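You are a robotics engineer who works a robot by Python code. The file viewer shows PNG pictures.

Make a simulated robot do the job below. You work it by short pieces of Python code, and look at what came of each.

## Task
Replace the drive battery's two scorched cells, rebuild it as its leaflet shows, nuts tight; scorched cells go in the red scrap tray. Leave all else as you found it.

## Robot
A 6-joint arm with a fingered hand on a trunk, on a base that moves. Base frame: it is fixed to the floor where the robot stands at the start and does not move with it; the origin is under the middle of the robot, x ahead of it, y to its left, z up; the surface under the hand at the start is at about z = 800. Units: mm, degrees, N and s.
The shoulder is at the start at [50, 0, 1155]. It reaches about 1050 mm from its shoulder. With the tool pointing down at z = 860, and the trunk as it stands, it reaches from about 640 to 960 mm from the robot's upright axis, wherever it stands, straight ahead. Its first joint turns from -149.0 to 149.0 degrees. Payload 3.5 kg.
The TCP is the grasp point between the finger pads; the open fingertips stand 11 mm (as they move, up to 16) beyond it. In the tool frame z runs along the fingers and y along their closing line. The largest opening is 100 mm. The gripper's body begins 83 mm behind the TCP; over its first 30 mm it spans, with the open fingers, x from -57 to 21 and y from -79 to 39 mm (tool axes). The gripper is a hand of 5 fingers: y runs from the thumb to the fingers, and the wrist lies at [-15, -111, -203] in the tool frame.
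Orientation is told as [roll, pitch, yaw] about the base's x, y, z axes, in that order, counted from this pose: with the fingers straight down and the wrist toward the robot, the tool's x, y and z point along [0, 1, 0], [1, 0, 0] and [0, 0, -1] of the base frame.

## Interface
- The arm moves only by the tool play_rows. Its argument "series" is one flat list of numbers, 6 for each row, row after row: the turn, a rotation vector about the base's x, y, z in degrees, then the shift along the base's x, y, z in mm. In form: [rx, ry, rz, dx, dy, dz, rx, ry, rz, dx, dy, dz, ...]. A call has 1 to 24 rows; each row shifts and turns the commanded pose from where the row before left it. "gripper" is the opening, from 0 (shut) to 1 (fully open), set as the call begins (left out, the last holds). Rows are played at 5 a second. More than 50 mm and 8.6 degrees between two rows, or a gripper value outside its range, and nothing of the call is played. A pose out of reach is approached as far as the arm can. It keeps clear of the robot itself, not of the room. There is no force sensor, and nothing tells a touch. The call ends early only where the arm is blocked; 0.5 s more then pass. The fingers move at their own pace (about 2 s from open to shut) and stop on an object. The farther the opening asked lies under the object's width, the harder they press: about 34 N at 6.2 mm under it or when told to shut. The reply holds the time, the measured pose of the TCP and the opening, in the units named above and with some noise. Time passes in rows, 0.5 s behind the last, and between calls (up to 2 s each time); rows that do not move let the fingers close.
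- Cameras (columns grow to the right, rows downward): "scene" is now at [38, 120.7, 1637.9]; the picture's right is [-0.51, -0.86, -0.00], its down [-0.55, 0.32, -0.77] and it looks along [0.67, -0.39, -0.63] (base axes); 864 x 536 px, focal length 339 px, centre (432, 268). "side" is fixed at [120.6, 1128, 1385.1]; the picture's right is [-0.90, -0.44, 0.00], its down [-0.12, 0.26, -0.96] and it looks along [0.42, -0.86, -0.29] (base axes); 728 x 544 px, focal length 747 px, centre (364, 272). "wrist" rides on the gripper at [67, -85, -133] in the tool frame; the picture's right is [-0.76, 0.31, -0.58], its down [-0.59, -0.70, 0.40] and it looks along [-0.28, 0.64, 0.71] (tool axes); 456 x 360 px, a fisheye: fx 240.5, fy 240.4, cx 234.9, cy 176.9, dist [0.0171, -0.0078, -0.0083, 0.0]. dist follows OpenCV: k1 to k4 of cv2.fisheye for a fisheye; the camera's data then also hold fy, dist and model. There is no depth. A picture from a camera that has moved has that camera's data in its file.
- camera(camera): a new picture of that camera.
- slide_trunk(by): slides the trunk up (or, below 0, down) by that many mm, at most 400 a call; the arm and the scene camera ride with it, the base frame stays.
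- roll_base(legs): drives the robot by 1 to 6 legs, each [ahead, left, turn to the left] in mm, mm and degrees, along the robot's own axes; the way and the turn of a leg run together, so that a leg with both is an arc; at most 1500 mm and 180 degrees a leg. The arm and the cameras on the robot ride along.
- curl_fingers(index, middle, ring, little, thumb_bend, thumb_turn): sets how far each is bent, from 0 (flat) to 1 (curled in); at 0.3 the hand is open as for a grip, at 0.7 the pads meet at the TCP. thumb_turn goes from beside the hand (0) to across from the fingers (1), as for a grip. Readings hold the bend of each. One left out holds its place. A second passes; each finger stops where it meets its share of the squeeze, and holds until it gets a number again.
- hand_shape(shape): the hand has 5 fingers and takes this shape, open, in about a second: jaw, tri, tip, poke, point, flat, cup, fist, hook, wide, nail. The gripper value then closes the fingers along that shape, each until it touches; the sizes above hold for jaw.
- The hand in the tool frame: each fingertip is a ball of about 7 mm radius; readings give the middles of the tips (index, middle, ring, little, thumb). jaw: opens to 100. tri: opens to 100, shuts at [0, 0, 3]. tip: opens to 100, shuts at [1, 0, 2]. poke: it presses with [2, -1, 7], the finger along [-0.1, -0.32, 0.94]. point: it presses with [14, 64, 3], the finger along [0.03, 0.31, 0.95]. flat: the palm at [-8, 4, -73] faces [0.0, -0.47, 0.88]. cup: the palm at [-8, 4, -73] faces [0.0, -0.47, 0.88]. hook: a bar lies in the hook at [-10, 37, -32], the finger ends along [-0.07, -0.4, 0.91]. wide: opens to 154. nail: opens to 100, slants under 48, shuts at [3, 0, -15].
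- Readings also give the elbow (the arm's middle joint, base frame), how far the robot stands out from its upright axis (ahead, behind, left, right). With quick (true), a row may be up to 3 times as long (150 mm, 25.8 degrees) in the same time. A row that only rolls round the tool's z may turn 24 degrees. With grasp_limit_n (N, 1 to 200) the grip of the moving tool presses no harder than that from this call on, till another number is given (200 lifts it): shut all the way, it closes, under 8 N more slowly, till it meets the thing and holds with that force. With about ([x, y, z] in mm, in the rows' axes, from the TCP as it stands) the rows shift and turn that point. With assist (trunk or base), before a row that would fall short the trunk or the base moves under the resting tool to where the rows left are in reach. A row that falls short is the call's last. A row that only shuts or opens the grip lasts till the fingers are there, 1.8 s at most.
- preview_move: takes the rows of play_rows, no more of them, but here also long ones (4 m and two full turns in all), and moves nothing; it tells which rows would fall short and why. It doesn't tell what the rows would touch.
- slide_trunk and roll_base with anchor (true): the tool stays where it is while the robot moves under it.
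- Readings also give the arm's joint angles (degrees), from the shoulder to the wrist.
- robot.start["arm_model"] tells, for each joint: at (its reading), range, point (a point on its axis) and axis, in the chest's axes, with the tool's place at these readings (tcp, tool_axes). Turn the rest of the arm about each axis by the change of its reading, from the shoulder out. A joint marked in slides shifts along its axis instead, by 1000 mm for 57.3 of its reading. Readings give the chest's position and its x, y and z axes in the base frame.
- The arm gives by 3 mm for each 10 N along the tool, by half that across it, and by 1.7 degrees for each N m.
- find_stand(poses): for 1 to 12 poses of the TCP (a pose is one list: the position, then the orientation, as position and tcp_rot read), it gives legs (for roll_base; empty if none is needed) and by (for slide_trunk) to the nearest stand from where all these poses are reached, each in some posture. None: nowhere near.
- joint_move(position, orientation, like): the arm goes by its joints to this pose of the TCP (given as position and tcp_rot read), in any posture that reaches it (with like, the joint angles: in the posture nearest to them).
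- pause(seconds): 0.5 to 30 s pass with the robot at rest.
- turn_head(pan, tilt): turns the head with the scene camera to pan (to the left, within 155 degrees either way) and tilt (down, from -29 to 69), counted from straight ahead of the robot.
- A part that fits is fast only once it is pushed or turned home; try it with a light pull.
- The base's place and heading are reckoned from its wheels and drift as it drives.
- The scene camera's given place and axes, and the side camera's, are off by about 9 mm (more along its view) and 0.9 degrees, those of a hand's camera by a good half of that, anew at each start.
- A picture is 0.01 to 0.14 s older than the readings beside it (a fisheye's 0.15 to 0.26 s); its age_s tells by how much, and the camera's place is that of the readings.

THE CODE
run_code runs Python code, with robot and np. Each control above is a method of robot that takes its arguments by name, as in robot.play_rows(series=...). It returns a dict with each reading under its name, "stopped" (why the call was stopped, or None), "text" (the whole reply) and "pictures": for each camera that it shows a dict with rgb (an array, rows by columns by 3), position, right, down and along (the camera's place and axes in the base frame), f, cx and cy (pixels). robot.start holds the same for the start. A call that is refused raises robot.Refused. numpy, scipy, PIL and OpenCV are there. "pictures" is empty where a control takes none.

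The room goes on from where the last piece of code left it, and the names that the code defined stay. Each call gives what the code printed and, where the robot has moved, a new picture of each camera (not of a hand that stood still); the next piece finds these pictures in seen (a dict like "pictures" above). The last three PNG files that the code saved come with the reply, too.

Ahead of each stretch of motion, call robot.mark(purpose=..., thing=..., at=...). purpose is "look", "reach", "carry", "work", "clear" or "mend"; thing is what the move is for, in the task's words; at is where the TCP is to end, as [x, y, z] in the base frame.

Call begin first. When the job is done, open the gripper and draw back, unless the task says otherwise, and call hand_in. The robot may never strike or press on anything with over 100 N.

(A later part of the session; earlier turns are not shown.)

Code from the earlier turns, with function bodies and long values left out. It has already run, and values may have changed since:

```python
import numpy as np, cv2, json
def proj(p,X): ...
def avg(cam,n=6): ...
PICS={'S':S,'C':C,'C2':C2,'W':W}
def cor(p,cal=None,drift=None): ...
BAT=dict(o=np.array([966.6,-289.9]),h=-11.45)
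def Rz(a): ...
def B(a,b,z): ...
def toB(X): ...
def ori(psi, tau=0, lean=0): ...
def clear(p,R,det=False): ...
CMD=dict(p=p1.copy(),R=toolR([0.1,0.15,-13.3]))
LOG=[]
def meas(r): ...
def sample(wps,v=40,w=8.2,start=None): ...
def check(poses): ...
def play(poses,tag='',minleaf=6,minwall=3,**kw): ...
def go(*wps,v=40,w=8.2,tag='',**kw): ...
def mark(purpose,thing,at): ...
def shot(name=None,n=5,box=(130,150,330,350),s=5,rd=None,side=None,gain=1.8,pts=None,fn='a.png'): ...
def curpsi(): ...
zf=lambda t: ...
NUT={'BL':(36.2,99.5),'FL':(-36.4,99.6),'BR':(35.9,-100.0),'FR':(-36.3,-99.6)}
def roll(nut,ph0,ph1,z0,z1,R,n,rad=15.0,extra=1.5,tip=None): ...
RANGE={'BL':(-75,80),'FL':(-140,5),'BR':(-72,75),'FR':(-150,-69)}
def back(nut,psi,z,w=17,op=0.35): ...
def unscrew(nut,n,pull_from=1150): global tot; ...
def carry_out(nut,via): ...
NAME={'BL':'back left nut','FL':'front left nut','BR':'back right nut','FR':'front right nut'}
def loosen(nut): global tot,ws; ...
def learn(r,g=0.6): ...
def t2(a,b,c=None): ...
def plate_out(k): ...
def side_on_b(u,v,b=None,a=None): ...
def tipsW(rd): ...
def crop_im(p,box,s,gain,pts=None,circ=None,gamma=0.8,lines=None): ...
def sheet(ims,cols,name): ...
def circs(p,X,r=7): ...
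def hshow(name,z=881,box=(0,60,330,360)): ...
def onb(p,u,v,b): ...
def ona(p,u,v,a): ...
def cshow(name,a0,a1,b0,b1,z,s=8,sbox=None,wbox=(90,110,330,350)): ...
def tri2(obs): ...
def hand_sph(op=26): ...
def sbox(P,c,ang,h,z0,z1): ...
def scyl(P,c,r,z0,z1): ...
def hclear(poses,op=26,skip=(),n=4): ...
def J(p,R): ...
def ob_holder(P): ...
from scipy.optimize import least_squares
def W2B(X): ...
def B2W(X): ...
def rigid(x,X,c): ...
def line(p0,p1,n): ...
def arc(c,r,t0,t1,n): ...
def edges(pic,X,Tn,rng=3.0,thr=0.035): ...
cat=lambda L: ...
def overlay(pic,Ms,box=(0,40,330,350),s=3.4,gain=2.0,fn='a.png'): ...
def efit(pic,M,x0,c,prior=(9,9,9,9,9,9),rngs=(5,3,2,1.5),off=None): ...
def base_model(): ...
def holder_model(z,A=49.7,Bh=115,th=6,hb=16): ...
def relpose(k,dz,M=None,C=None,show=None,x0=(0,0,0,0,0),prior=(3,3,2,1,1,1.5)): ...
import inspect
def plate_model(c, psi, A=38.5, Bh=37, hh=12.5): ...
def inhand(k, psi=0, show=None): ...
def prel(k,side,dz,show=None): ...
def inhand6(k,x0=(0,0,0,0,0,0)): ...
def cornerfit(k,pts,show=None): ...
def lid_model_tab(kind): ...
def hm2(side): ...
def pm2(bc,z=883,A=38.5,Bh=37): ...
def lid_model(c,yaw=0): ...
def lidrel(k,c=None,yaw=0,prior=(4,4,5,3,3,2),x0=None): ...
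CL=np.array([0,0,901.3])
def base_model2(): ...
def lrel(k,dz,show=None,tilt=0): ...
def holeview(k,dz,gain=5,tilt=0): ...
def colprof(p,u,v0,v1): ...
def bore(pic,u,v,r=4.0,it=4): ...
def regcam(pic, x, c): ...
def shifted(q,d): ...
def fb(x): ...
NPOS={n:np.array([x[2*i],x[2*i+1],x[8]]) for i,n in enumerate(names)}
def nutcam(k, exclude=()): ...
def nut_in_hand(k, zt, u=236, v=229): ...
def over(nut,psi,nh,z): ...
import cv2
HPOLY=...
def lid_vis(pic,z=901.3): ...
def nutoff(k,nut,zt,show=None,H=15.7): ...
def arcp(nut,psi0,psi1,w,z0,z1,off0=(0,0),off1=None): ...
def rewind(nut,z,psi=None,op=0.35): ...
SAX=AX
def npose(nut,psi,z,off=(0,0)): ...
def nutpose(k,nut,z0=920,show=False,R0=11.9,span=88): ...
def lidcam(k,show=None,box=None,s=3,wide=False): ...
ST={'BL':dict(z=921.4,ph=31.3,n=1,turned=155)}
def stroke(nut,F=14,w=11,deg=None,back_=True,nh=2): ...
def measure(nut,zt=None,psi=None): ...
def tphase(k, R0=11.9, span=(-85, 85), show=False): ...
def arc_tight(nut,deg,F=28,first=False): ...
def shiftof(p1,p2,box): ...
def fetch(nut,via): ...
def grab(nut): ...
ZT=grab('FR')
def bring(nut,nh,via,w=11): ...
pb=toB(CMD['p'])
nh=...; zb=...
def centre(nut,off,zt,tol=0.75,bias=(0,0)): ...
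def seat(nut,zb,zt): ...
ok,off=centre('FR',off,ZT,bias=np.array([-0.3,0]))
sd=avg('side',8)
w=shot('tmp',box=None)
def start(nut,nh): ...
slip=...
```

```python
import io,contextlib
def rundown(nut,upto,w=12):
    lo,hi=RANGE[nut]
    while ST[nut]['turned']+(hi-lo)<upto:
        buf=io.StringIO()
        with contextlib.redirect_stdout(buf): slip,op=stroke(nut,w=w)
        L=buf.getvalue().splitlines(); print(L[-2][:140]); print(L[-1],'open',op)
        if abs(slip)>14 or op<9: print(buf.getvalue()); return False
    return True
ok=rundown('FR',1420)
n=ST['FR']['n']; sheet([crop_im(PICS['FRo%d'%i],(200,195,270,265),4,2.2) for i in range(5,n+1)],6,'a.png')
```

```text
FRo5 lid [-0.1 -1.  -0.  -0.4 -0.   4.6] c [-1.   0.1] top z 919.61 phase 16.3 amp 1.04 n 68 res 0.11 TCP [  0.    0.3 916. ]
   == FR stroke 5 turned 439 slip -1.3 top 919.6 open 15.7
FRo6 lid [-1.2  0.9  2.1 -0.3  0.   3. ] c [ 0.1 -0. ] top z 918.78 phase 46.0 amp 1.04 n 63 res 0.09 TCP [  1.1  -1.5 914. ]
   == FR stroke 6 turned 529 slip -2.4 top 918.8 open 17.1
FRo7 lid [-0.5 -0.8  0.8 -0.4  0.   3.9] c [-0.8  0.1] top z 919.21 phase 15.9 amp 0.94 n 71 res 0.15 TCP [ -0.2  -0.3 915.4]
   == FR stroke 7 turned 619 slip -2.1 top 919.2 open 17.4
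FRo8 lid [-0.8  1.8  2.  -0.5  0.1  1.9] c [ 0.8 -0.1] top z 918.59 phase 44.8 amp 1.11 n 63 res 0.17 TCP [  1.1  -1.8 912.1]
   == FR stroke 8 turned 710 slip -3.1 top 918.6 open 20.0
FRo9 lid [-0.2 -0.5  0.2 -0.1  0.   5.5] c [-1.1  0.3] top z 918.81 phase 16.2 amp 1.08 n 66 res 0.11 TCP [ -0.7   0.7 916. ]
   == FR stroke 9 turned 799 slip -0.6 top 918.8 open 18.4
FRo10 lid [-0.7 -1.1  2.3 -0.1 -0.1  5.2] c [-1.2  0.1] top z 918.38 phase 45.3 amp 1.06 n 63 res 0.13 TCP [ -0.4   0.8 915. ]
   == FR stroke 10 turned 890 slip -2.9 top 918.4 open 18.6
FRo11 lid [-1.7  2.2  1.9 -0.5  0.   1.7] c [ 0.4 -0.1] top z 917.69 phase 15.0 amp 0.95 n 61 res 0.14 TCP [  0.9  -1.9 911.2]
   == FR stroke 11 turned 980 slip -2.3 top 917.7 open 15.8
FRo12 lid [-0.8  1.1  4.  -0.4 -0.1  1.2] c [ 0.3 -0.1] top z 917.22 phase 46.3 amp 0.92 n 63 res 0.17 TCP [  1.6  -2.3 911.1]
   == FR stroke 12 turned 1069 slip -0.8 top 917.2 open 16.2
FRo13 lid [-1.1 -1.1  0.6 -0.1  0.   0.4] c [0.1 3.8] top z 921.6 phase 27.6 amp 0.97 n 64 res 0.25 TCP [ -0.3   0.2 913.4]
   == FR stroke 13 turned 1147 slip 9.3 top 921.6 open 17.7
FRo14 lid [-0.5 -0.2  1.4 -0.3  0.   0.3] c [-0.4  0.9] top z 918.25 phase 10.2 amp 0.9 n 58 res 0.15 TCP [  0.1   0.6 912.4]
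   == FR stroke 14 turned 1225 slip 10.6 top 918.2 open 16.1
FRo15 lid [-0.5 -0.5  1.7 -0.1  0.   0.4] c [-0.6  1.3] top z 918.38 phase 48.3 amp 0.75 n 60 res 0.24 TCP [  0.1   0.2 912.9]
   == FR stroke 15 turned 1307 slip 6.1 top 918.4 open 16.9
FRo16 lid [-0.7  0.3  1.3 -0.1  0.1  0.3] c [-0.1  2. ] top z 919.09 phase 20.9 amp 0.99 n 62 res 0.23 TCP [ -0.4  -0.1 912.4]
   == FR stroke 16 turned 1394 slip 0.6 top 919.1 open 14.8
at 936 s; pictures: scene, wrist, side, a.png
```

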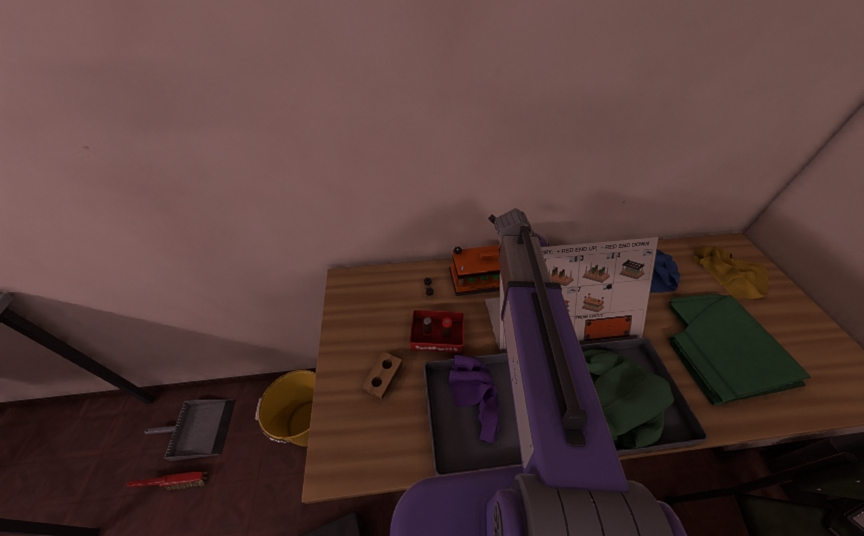

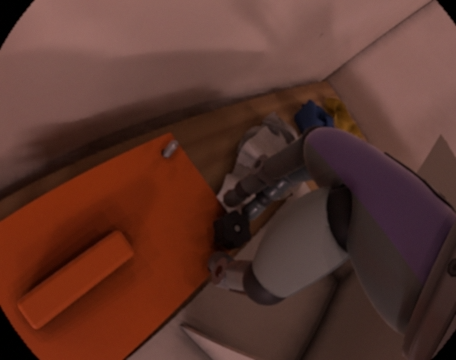

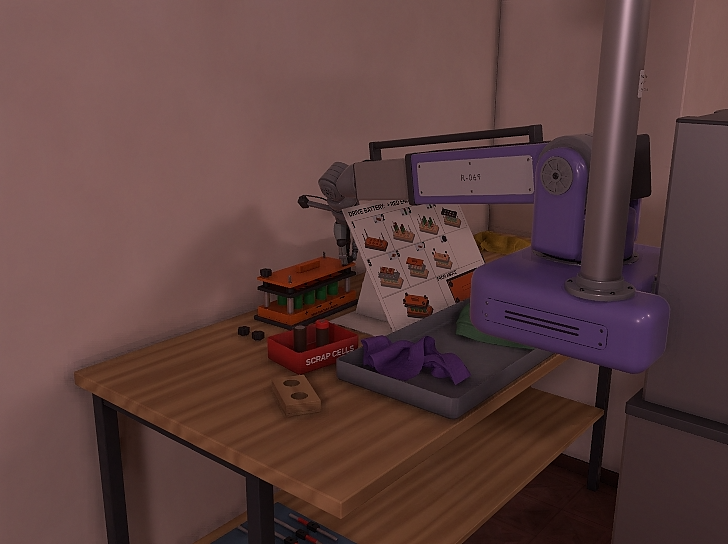

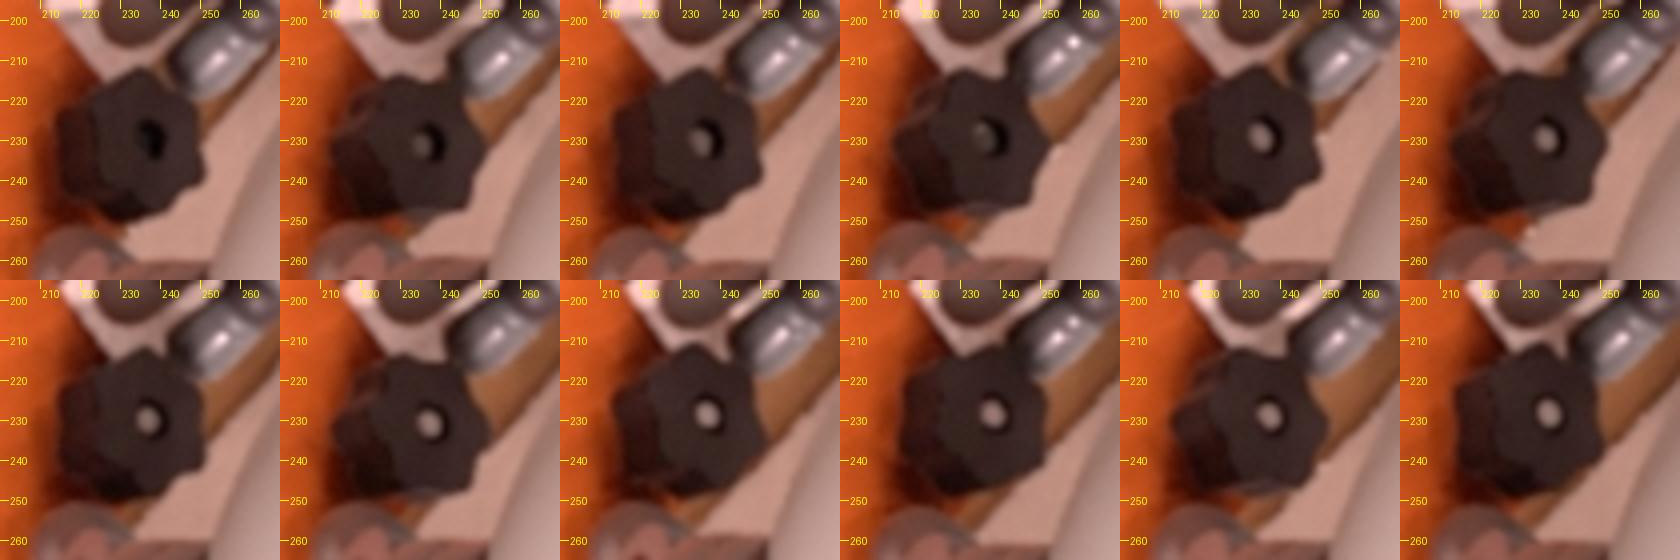

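```python
for l in LOG[-10:]: print(l[0],toB(l[1]).round(1),toB(np.array(l[3])).round(1),l[5])
for i in range(12,17): t=tphase('FRo%d'%i); print(i,round((t[0]-69)%60,1),round(t[1],2),t[2].round(1))
ZMIN=914.6
def arc_tight(nut,deg,F=28,first=False):
    s=ST[nut]; psi0=curpsi(); psi1=max(RANGE[nut][0],psi0-deg); z=ZMIN
    ps=([npose(nut,psi0,z)]*3 if first else [])+arcp(nut,psi0,psi1,8.3,z,z); ps=ps+[ps[-1]]
    r=play(ps,gripper=0.05,grasp_limit_n=F,tag='tight'); s['m']=s.get('m',0)+1; k='%sx%d'%(nut,s['m']); shot(k,box=None,n=5)
    t=tphase(k); ph=(t[0]+psi1)%60; slip=(ph-(s['ph']-(psi0-psi1))+12)%60-12
    s['turned']+=psi0-psi1-slip; s['ph']=ph
    print('   ==',k,'psi',round(psi1),'phase',round(ph,1),'amp',round(t[1],2),'slip',round(slip,1),'turned',round(s['turned']),'open',r['opening'],r['fingertips'][:2],r['fingertips'][4]); return slip,r['opening'],k
ks=[]
for i in range(2):
    slip,op,k=arc_tight('FR',44,F=26,first=i==0); ks.append(k)
    if abs(slip)>16 or op<9: break
sheet([crop_im(PICS[k],(190,185,280,275),6,2.2) for k in ['FRo16']+ks],3,'a.png')
```

```text
turn [ -36.6 -100.4  913.9] [ -36.6 -100.1  914. ] 16.2
  back [ -36.6 -100.4  913.9] [ -35.2 -101.2  915.1] 33.6
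turn [ -36.6 -100.4  913.8] [-35.9 -98.9 913.3] 17.7
  back [ -36.6 -100.4  913.8] [ -37.4 -100.9  914. ] 33.6
turn [ -36.6 -100.4  913.8] [ -35.2 -100.8  913.8] 16.1
  back [ -36.6 -100.4  913.8] [-36.3 -99.7 913.8] 35.3
turn [ -36.6 -100.4  913.8] [-36.2 -99.9 914.4] 16.9
  back [ -36.6 -100.4  913.8] [ -36.4 -100.3  914.6] 36.7
turn [ -36.6 -100.4  913.8] [ -36.7 -100.3  914.4] 14.8
  back [ -36.6 -100.4  913.8] [-37.1 -99.8 913.7] 34.2
12 46.9 0.91 [-0.4 -2.2]
13 27.6 1.12 [ 0.6 -1.3]
14 10.0 1.05 [ 1.5 -1.9]
15 49.8 0.64 [ 0.3 -1.8]
16 19.4 1.18 [ 0.6 -1. ]
tight t 939.0 B [ -38.1 -100.7  915.7] err [-1.5 -0.3  1.1] rot [-0.9 -0.1  0.3] open 3.6 chest 1214.0 
   == FRx1 psi -113 phase 46.3 amp 1.14 slip 9.5 turned 1429 open 3.6 [[9.7, 10.7, 3.0], [-9.1, 11.8, 4.5]] [-3.3, -16.8, 4.1]
at 939 s; pictures: scene, wrist, side, a.png
```

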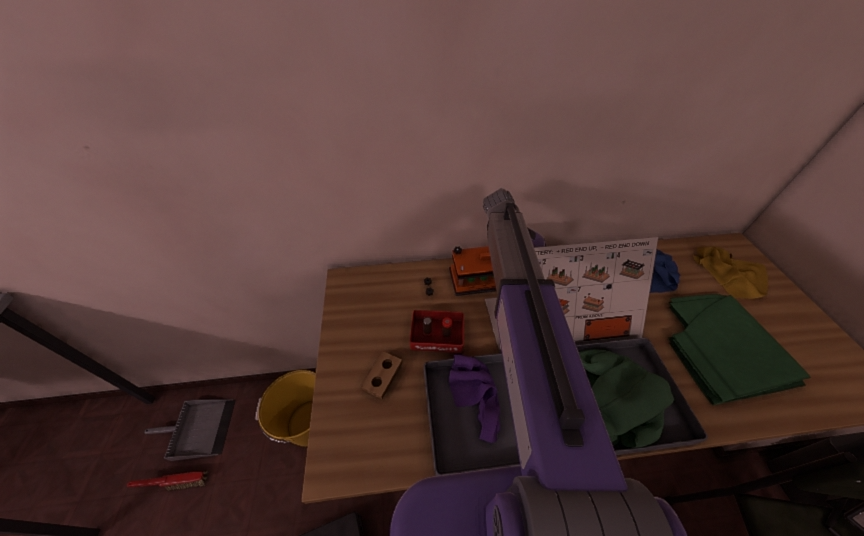

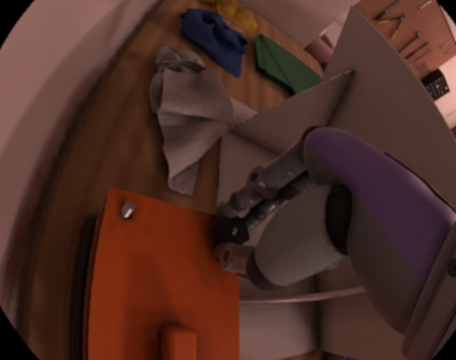

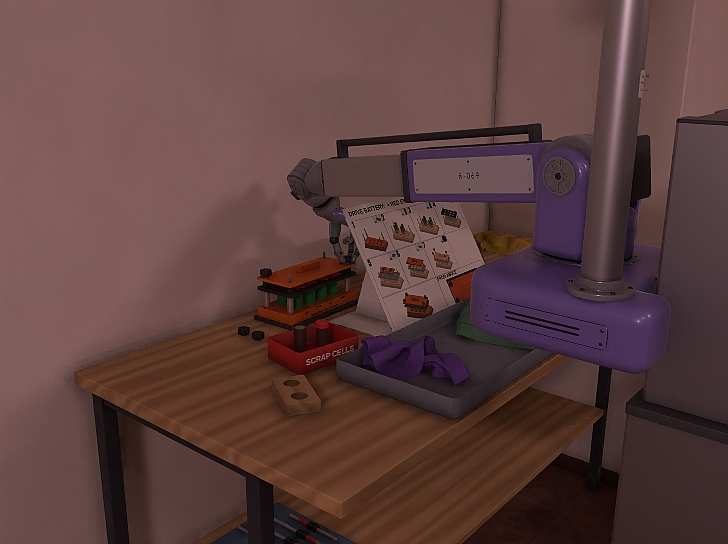

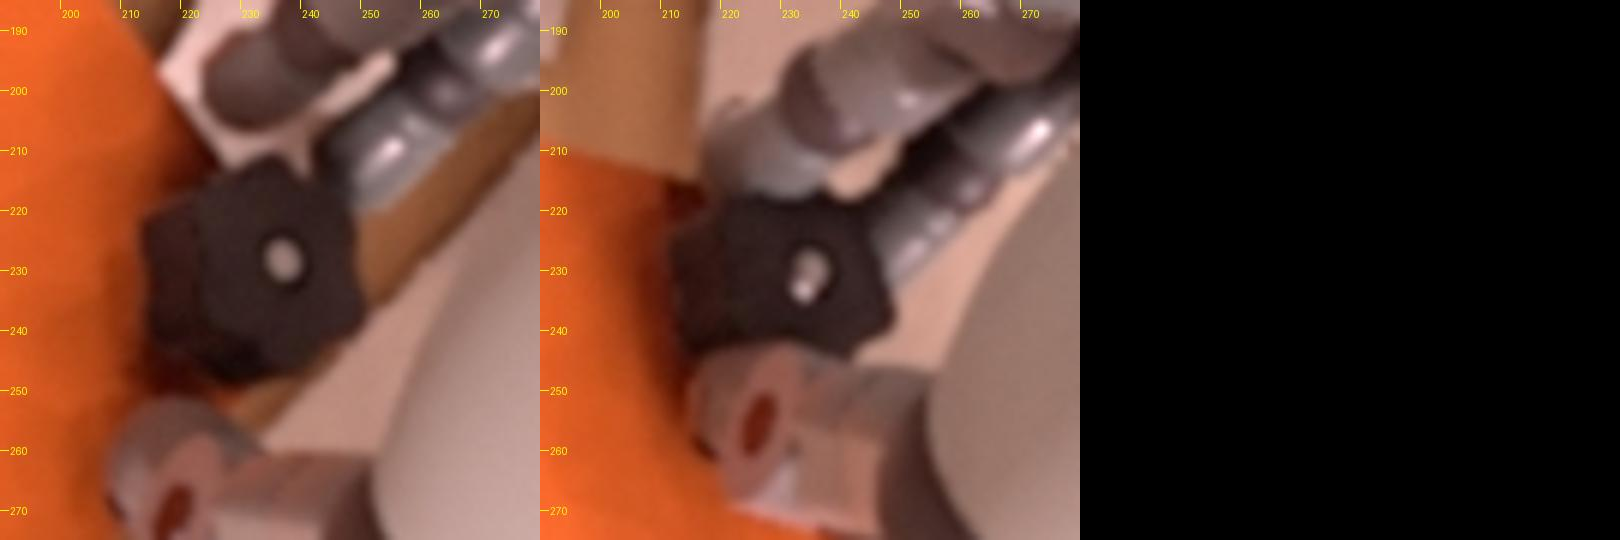

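```python
ZMIN=913.6
r=play([npose('FR',-113,z) for z in (914.6,914.0,ZMIN,ZMIN)],gripper=0.33,tag='open'); 
shot('FRy1',box=None); z,ph,_=nutpose('FRy1','FR',917.6); t=tphase('FRy1'); print((t[0]-113)%60,t[1],t[2])
sheet([crop_im(PICS[k],(190,185,280,275),7,2.2) for k in ['FRx1','FRy1']],2,'a.png')
```

```text
open t 940.6 B [ -36.6 -101.5  914.5] err [ 0.  -1.1  0.9] rot [-0.2 -0.   0.4] open 34.1 chest 1214.1 
FRy1 lid [-2.9 -0.8  0.6  0.2 -0.4 -0.3] c [ 0.8 -0.4] top z 917.87 phase 37.8 amp 0.92 n 63 res 0.06 TCP [  2.4  -0.7 913.9]
36.75105391777198 0.9536925258826907 [ 1.01 -2.19]
at 941 s; pictures: scene, wrist, side, a.png
```

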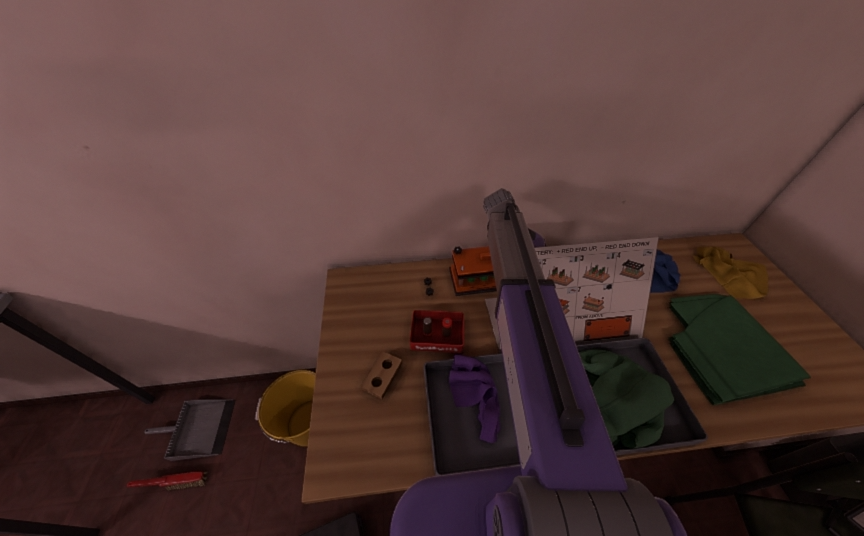

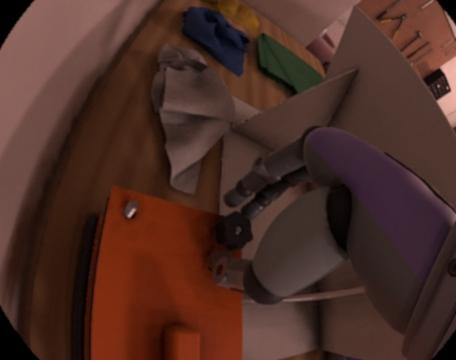

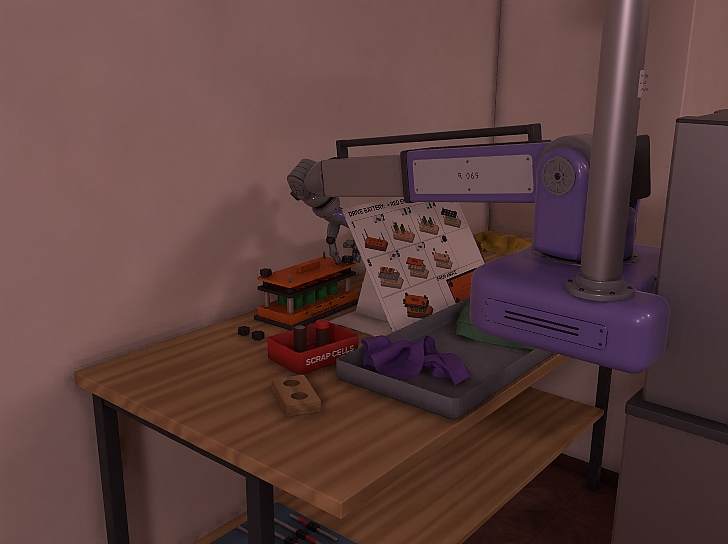

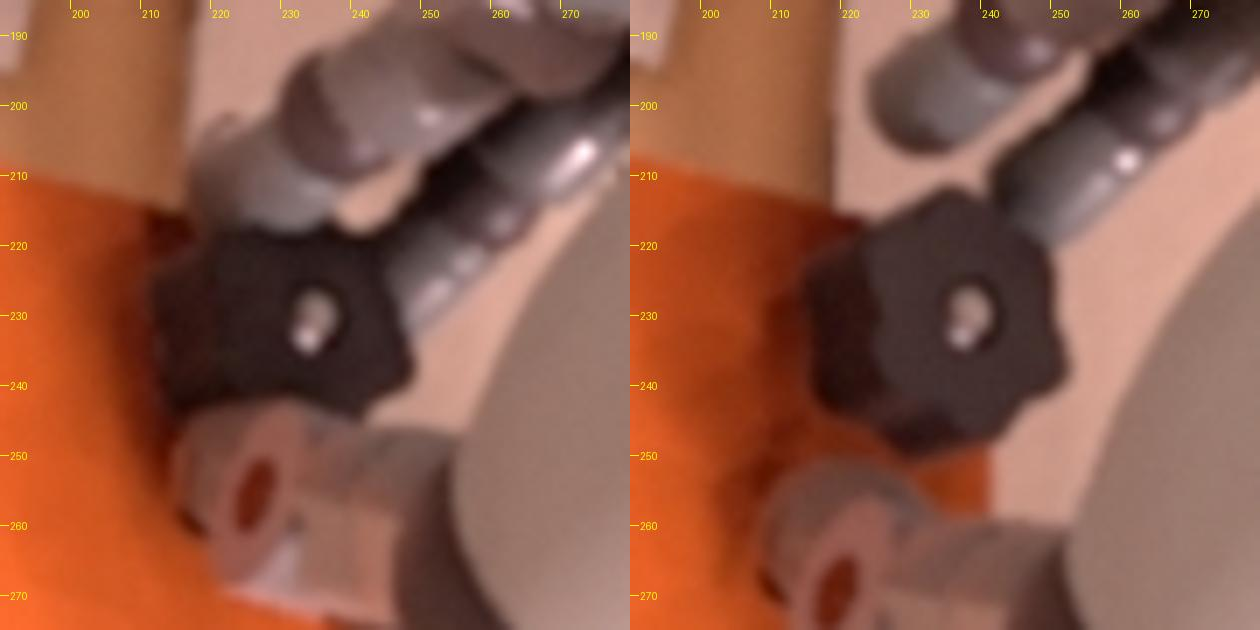

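```python
SAX['FR']=(-37.5,-100.3); ST['FR'].update(ph=37.3,turned=1438,z=917.8)
slip,op,k=arc_tight('FR',44,F=26,first=True)
sheet([crop_im(PICS[k_],(190,185,280,275),7,2.2) for k_ in ['FRy1',k]],2,'a.png')
```

```text
tight t 944.0 B [-41.5 -99.7 912.5] err [-4.   0.6 -1.1] rot [0.1 0.7 0.4] open 0.2 chest 1214.1 
   == FRx2 psi -157 phase 11.4 amp 0.3 slip 18.1 turned 1464 open 0.2 [[9.7, 10.4, 2.4], [-9.3, -1.5, 0.8]] [1.3, 8.2, -5.2]
at 944 s; pictures: scene, wrist, side, a.png
```

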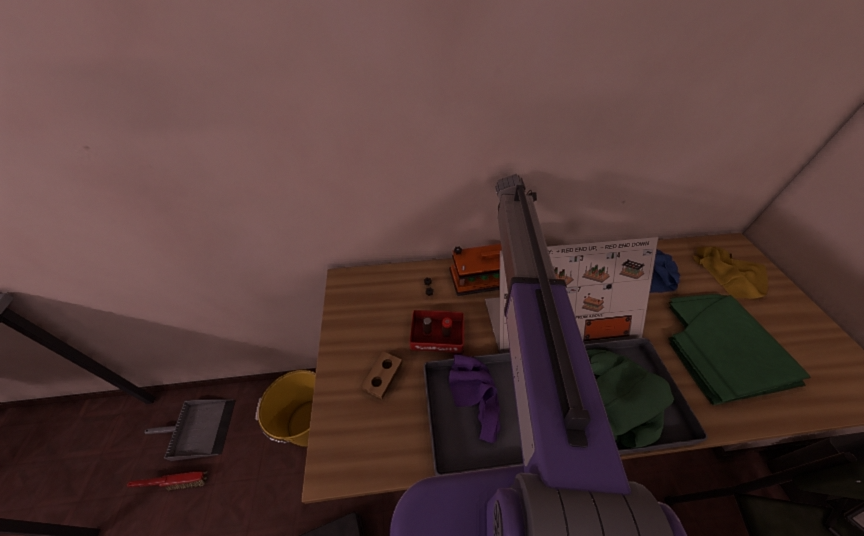

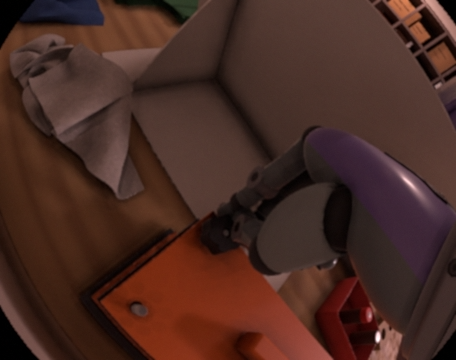

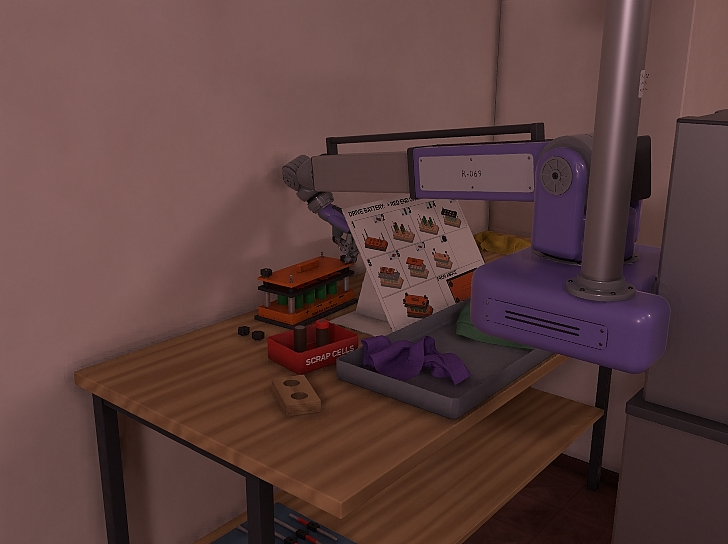

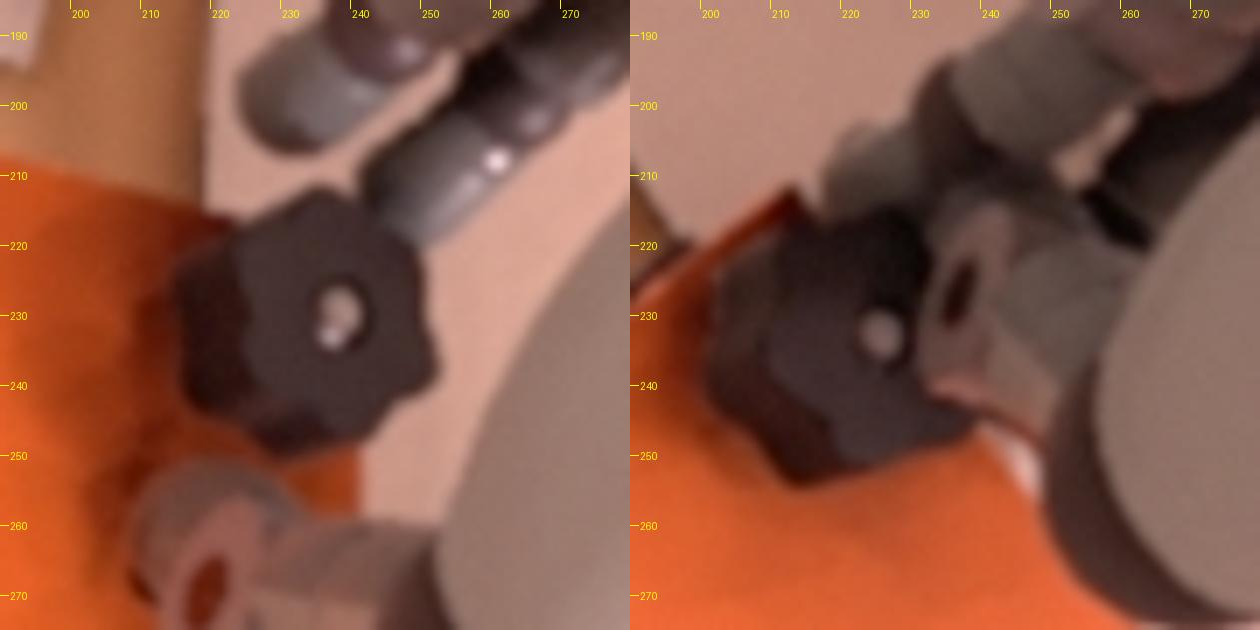

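```python
mark('mend',NAME['FR'],B(*NUT['FR'],926))
ps=[npose('FR',-157,z) for z in (917,922,926,926)]+arcp('FR',-157,-113,15,926,926); ps+=[ps[-1]]
r=play(ps,gripper=0.35,quick=True,tag='open'); learn(r,0.5); print(r['fingertips'])
shot('FRy2',box=None,n=8); z,ph,_=nutpose('FRy2','FR',917.6)
sheet([crop_im(PICS[k],(190,190,270,270),7,2.2) for k in ['FRy1','FRy2','W28']],3,'a.png')
```

```text
open t 946.8 B [ -36.9 -100.5  924.3] err [ 0.6 -0.2 -1.7] rot [-0.3  0.4  0.8] open 35.5 chest 1214.4 
[[9.0, 24.2, 4.3], [-8.8, 24.7, 4.0], [-23.7, -17.2, -41.3], [-34.0, -16.3, -48.8], [-0.1, -26.5, 3.1]]
FRy2 lid [-0.9 -1.4 -0.8 -0.1 -0.1 -1.6] c [ 0. -0.] top z 909.58 phase 30.5 amp 3.49 n 5 res 0.12 TCP [  0.    1.  925.1]
at 947 s; pictures: scene, wrist, side, a.png
```

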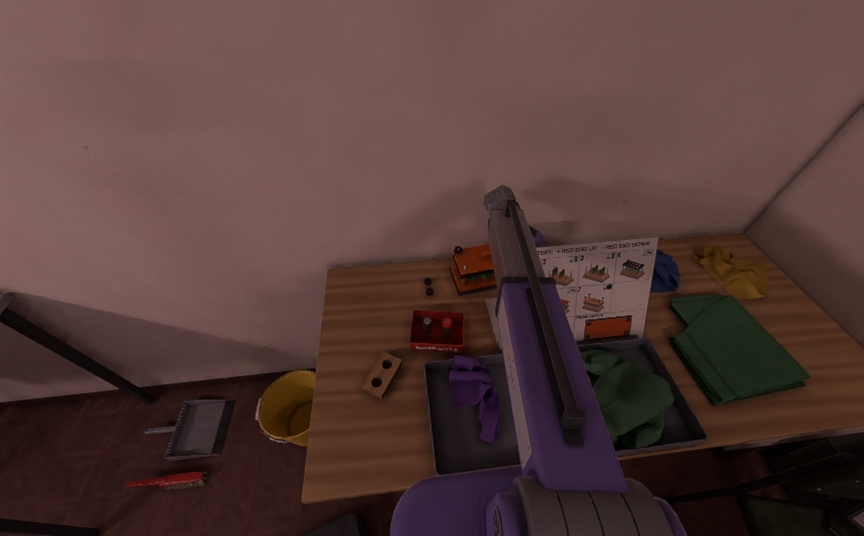

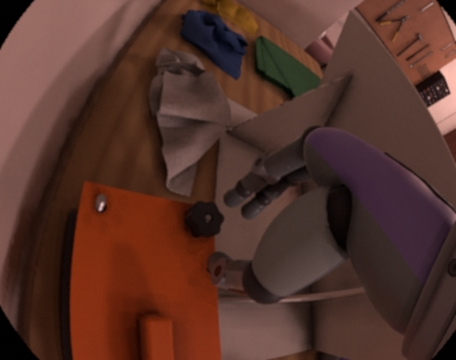

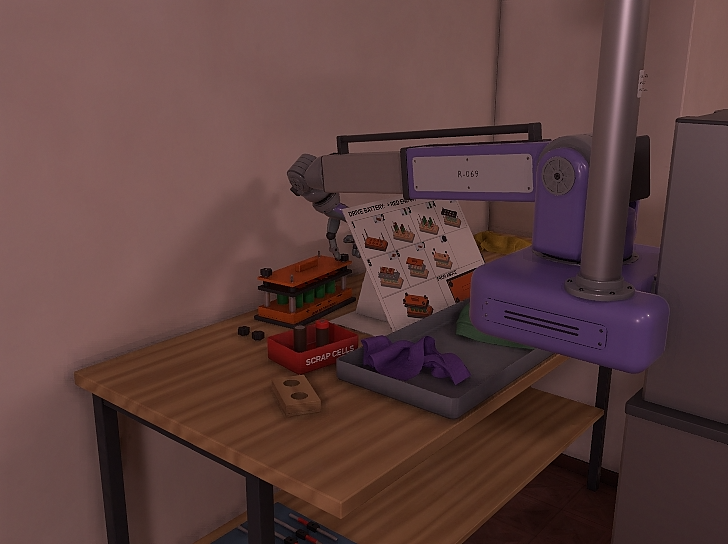

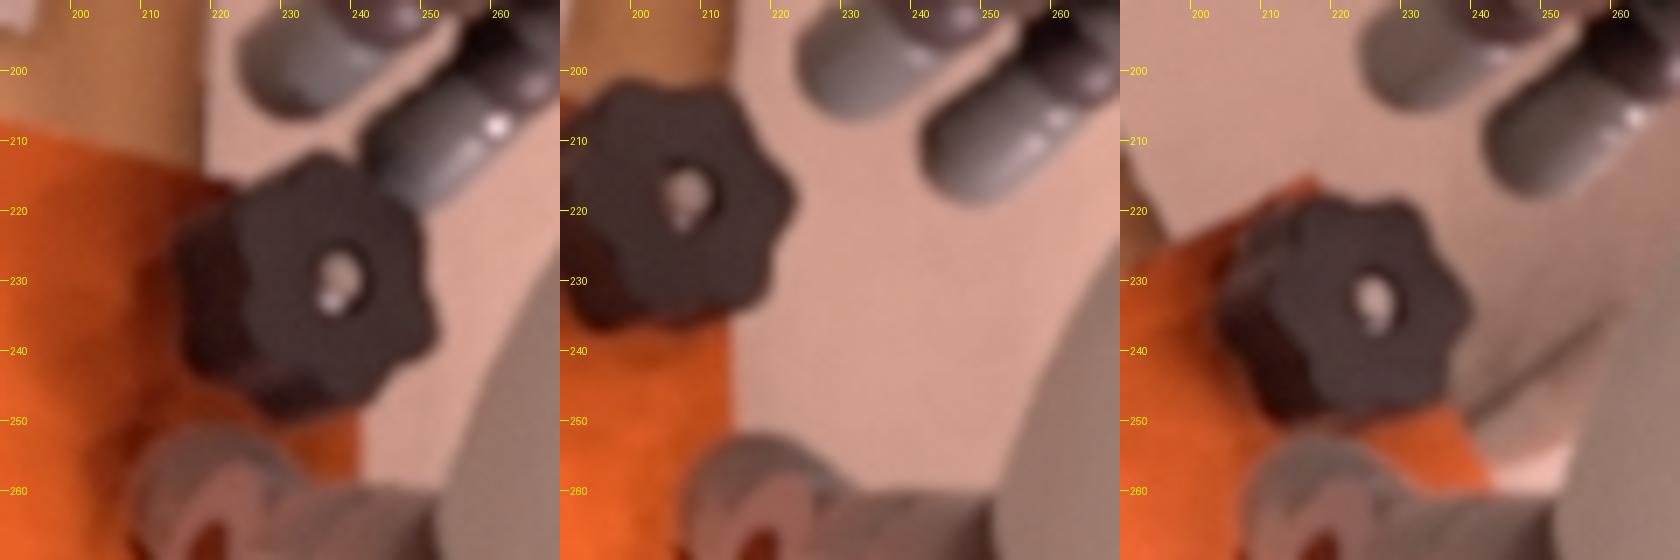

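```python
sd=avg('side',10); sc=avg('scene',10); PICS['SDy2']=sd; PICS['SCy2']=sc
sheet([crop_im(PICS['SDBLx7'],(245,245,400,340),5,2.0),crop_im(sd,(245,245,400,340),5,2.0)],2,'b.png')
def lid_vis_at(pic,x,c):
    q=regcam(pic,x,c); p=dict(pic); cb=toB(q['position']); z=901.3; L=[]
    L.append(line((48,115,z-5*(cb[1]>115)),(-48,115,z-5*(cb[1]>115)),30)); L.append(line((48,-115,z-5*(cb[1]<-115)),(-48,-115,z-5*(cb[1]<-115)),30))
    L.append(line((50,113,z-5*(cb[0]>50)),(50,-113,z-5*(cb[0]>50)),60)); L.append(line((-50,113,z-5*(cb[0]<-50)),(-50,-113,z-5*(cb[0]<-50)),60))
    X,Tn=cat(L); uv=proj(q,B2W(X))
    ok=np.array([8<u<448 and 5<v<355 and np.hypot(u-235,v-177)<255 and cv2.pointPolygonTest(HPOLY,(float(u),float(v)),False)<0 and np.hypot(u-205,v-219)>24 for u,v in uv]); return X[ok],Tn[ok]
pic=PICS['FRy2']; q=cor(pic)
pts=np.array([[50,-115,901.3],[-36,-100,917.3],[36,-100,917.3]]); px=np.array([[84,182],[208.3,217.8],[101,199.5]])
x0=least_squares(lambda y:(proj(q,B2W(rigid([y[0],y[1],0,0,0,y[2]],pts,CL) if False else rigid(np.array([y[0],y[1],0,0,0,y[2]]),pts,CL)))-px).ravel(),[8,0,4]).x; print(x0)
x0=np.array([x0[0],x0[1],0,0,0,x0[2]]); M=lid_vis_at(pic,x0,CL); x,res=efit(pic,M,x0,CL,prior=(4,4,1.5,.2,.2,3),rngs=(4,3,2,1.5)); print(x.round(2),np.nanmedian(np.abs(res)))
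overlay(pic,[(rigid(x,M[0],CL),(0,255,255))],box=(40,150,280,360),s=4,fn='a.png'); XB=x
```

```text
[ 6.98 -4.84  5.01]
[ 7.39 -5.24  0.28  0.01 -0.02  4.47] 0.07193602429631578
at 947 s; pictures: b.png, a.png
```

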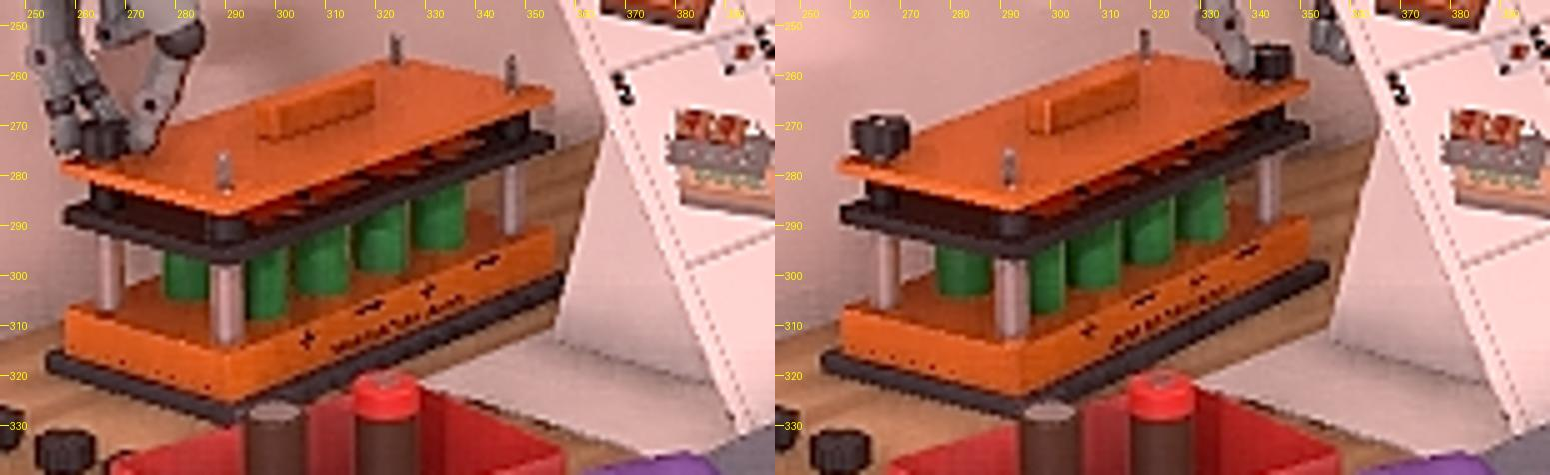

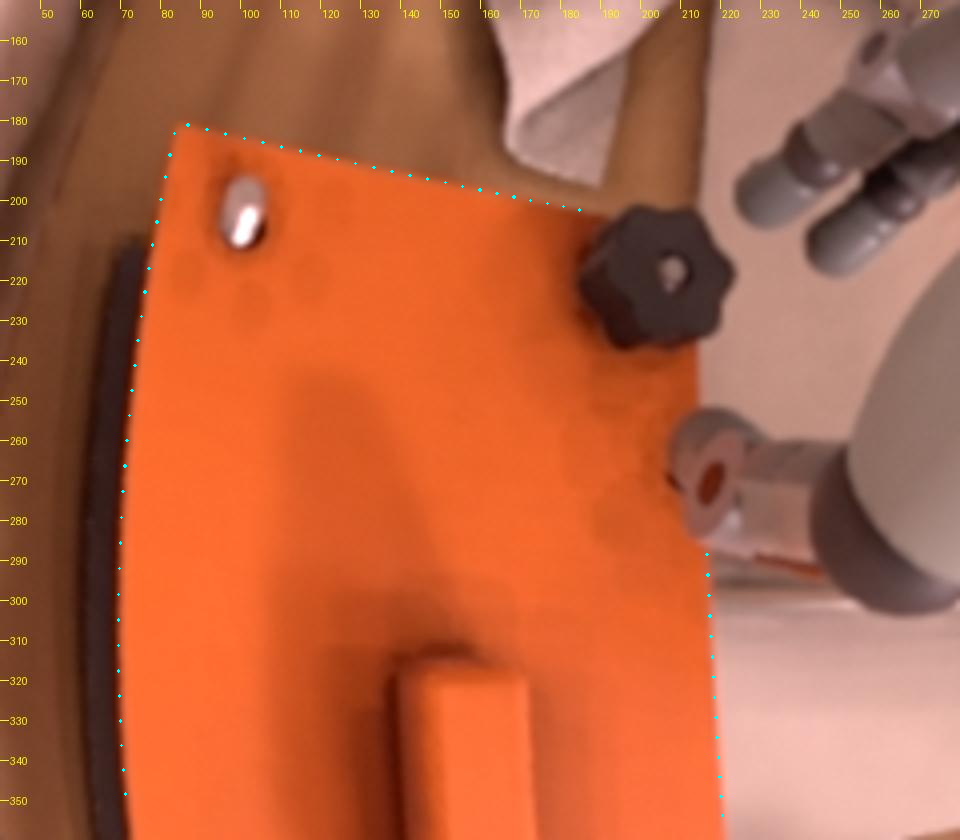

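```python
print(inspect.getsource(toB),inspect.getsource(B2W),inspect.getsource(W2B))
BAT0=dict(BAT); NW={n:B(*P) for n,P in NPOS.items()}
o=B(XB[0]+0.8,XB[1]+0.6,0)[:2]; BAT['o']=np.array(o); BAT['h']=BAT0['h']+XB[5]; print(BAT)
NPOS={n:toB(P) for n,P in NW.items()}; print({n:P.round(1) for n,P in NPOS.items()})
_hclear=hclear
def hclear0(poses,op=26,skip=(),n=4):
    cur=dict(BAT); BAT.update(BAT0)
    try: return _hclear(poses,op,skip,n)
    finally: BAT.update(cur)
z,ph,im=nutpose('FRy2','FR',917.6); print(curpsi(),toB(CMD['p']))
for nut,rng in [('FR',list(range(-168,-143,6))+list(range(-78,-53,4))),('FL',list(range(-160,-135,6))+list(range(-6,19,4))),('BR',list(range(-92,-63,6))+list(range(62,91,6)))]:
    print(nut)
    for psi in rng:
        c=clear(*npose(nut,psi,914)); print('  ',psi,c['leaf'],c['wall'],float(c['ext']),c['q5'],c['q6'])
```

```text
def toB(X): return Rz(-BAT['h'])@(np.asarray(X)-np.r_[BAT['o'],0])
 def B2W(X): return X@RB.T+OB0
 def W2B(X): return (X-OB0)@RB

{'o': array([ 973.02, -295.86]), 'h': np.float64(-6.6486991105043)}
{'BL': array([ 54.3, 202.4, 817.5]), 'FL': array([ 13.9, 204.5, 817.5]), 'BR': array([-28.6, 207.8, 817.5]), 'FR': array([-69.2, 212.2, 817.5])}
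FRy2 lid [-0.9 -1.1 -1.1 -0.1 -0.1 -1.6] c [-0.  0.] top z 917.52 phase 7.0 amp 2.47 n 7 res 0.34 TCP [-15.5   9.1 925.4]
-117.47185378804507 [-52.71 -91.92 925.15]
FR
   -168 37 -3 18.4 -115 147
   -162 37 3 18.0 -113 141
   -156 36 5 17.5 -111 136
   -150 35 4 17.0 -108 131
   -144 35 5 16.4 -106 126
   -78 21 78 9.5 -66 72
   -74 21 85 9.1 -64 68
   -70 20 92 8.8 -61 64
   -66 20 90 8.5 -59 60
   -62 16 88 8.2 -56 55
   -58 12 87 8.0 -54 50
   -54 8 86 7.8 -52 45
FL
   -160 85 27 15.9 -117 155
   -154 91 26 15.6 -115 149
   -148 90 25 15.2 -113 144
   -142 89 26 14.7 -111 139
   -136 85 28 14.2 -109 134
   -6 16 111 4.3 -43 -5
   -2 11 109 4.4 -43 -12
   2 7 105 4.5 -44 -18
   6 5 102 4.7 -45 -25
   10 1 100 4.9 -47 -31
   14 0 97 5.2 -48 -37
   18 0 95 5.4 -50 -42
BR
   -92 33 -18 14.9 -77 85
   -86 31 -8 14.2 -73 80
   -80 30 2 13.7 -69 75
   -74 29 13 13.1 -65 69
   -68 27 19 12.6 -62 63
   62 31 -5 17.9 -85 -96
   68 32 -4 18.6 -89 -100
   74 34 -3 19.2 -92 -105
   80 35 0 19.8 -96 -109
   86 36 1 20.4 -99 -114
at 947 s; pictures: none, as the robot has not moved
```

```python
RB=Rz(BAT['h']); OB0=np.r_[BAT['o'],0]
z,ph,im=nutpose('FRy2','FR',917.6)
for psi in range(-80,70,8):
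    c=clear(*npose('BR',psi,914)); print('  ',psi,c['leaf'],c['wall'],float(c['ext']),c['q5'],c['q6'])
for psi in (-130,-124,-118,-112,-106):
    c=clear(*npose('FR',psi,914)); print(' FR ',psi,c['leaf'],c['wall'],float(c['ext']),c['q5'],c['q6'])
# was the battery already moved in the picture taken right after the slip?
for k in ['FRy1','FRx2']:
    pic=PICS[k]; print(k,toB(meas(pic['rd'])[0]).round(1))
sheet([crop_im(PICS['FRx2'],(60,170,300,360),4,2.0,pts=proj(cor(PICS['FRx2']),np.array([B(a,b,901.3) for a in(-50,50) for b in(-115,)]+[np.r_[BAT0['o'],0]+Rz(BAT0['h'])@[a,-115,901.3] for a in(-50,50)])))],1,'a.png')
```

```text
FRy2 lid [-0.9 -0.5  0.2  0.1 -0.2  0. ] c [ 0.5 -0.3] top z 917.36 phase 6.8 amp 1.04 n 72 res 0.1 TCP [-15.6   8.4 924.1]
   -80 30 2 13.7 -69 75
   -72 28 17 12.9 -64 67
   -64 27 17 12.3 -59 59
   -56 26 14 11.8 -55 50
   -48 25 12 11.4 -51 39
   -40 25 11 11.1 -48 28
   -32 23 11 11.0 -45 15
   -24 23 12 11.0 -45 2
   -16 23 14 11.2 -45 -11
   -8 23 17 11.5 -47 -23
   0 23 14 11.9 -50 -35
   8 24 8 12.5 -53 -45
   16 25 3 13.1 -57 -55
   24 26 -1 13.9 -62 -63
   32 26 -4 14.7 -67 -71
   40 27 -6 15.5 -72 -78
   48 28 -6 16.4 -77 -85
   56 30 -6 17.3 -82 -91
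   64 32 -5 18.2 -87 -97
 FR  -130 32 10 15.0 -98 115
 FR  -124 31 14 14.4 -95 110
 FR  -118 30 20 13.7 -92 105
 FR  -112 29 26 13.0 -88 101
 FR  -106 27 34 12.4 -84 96
FRy1 [-52.2 -93.1 914.5]
FRx2 [-57.  -90.9 912.5]
at 947 s; pictures: a.png
```

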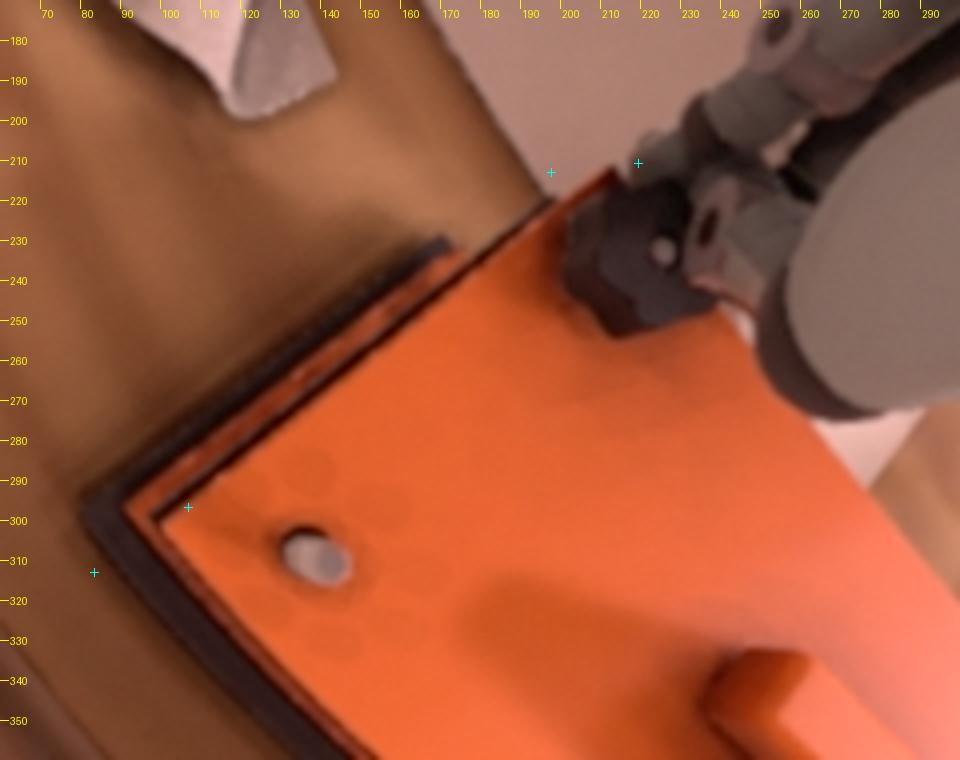

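```python
RANGE['FR']=(-128,-62); ST['FR'].update(ph=6.8,turned=1468,z=917.5); SAX['FR']=(-36.6,-100.6); ZMIN=913.0
mark('mend',NAME['FR'],B(*SAX['FR'],ZMIN))
p=toB(CMD['p'])
wp=[(B(p[0],p[1],933),ori(-114),8),(npose('FR',-66,934)),(*npose('FR',-62,924),9),(*npose('FR',-62,ZMIN+0.6),4)]
ps=sample(wp,w=13); ps+=[ps[-1]]; print(check(ps))
r=play(ps,quick=True); learn(r,0.5)
shot('FRy3',box=None,n=8); z,ph,_=nutpose('FRy3','FR',917.6); t=tphase('FRy3'); print((t[0]-62)%60,t[0],t[2])
sheet([crop_im(PICS[k],(190,190,270,270),7,2.2) for k in ['FRy3']],1,'a.png')
for k in ['BLo9','BLx1','BLx2','BLx5','BLx6','BLx7','BLx8','FRo16','FRy1']: t=tphase(k); print(k,round(t[0],1),round(t[1],2),t[2].round(1))
```

```text
{'n': 11, 'leaf': 17, 'wall': 38, 'table': 136, 'ext': (8.2, 12.4), 'q4': 37, 'q5': (-91, -56), 'q6': 103}
 t 949.2 B [-36.4 -99.8 913.4] err [ 0.2  0.8 -0.2] rot [-0.2  0.1  0.2] open 35.5 chest 1214.5 
FRy3 lid [ 0.2 -0.1 -1.7  0.4 -0.3  0.2] c [0.3 0.1] top z 917.11 phase 7.1 amp 0.96 n 66 res 0.24 TCP [ -0.6   0.3 915.1]
7.802326089868927 9.802326089868926 [-0.17  1.32]
BLo9 46.9 1.02 [-0.4 -0.8]
BLx1 10.5 0.13 [-0.5 -1. ]
BLx2 21.7 0.62 [-0.8 -0.8]
BLx5 17.4 0.94 [0.3 0.4]
BLx6 12.5 0.85 [1.4 2.8]
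BLx7 28.7 0.87 [ 0.6 -1.2]
BLx8 37.2 0.92 [-1.1  4.7]
FRo16 28.4 1.18 [ 0.6 -1. ]
FRy1 29.8 0.95 [ 1.  -2.2]
at 949 s; pictures: scene, wrist, side, a.png
```

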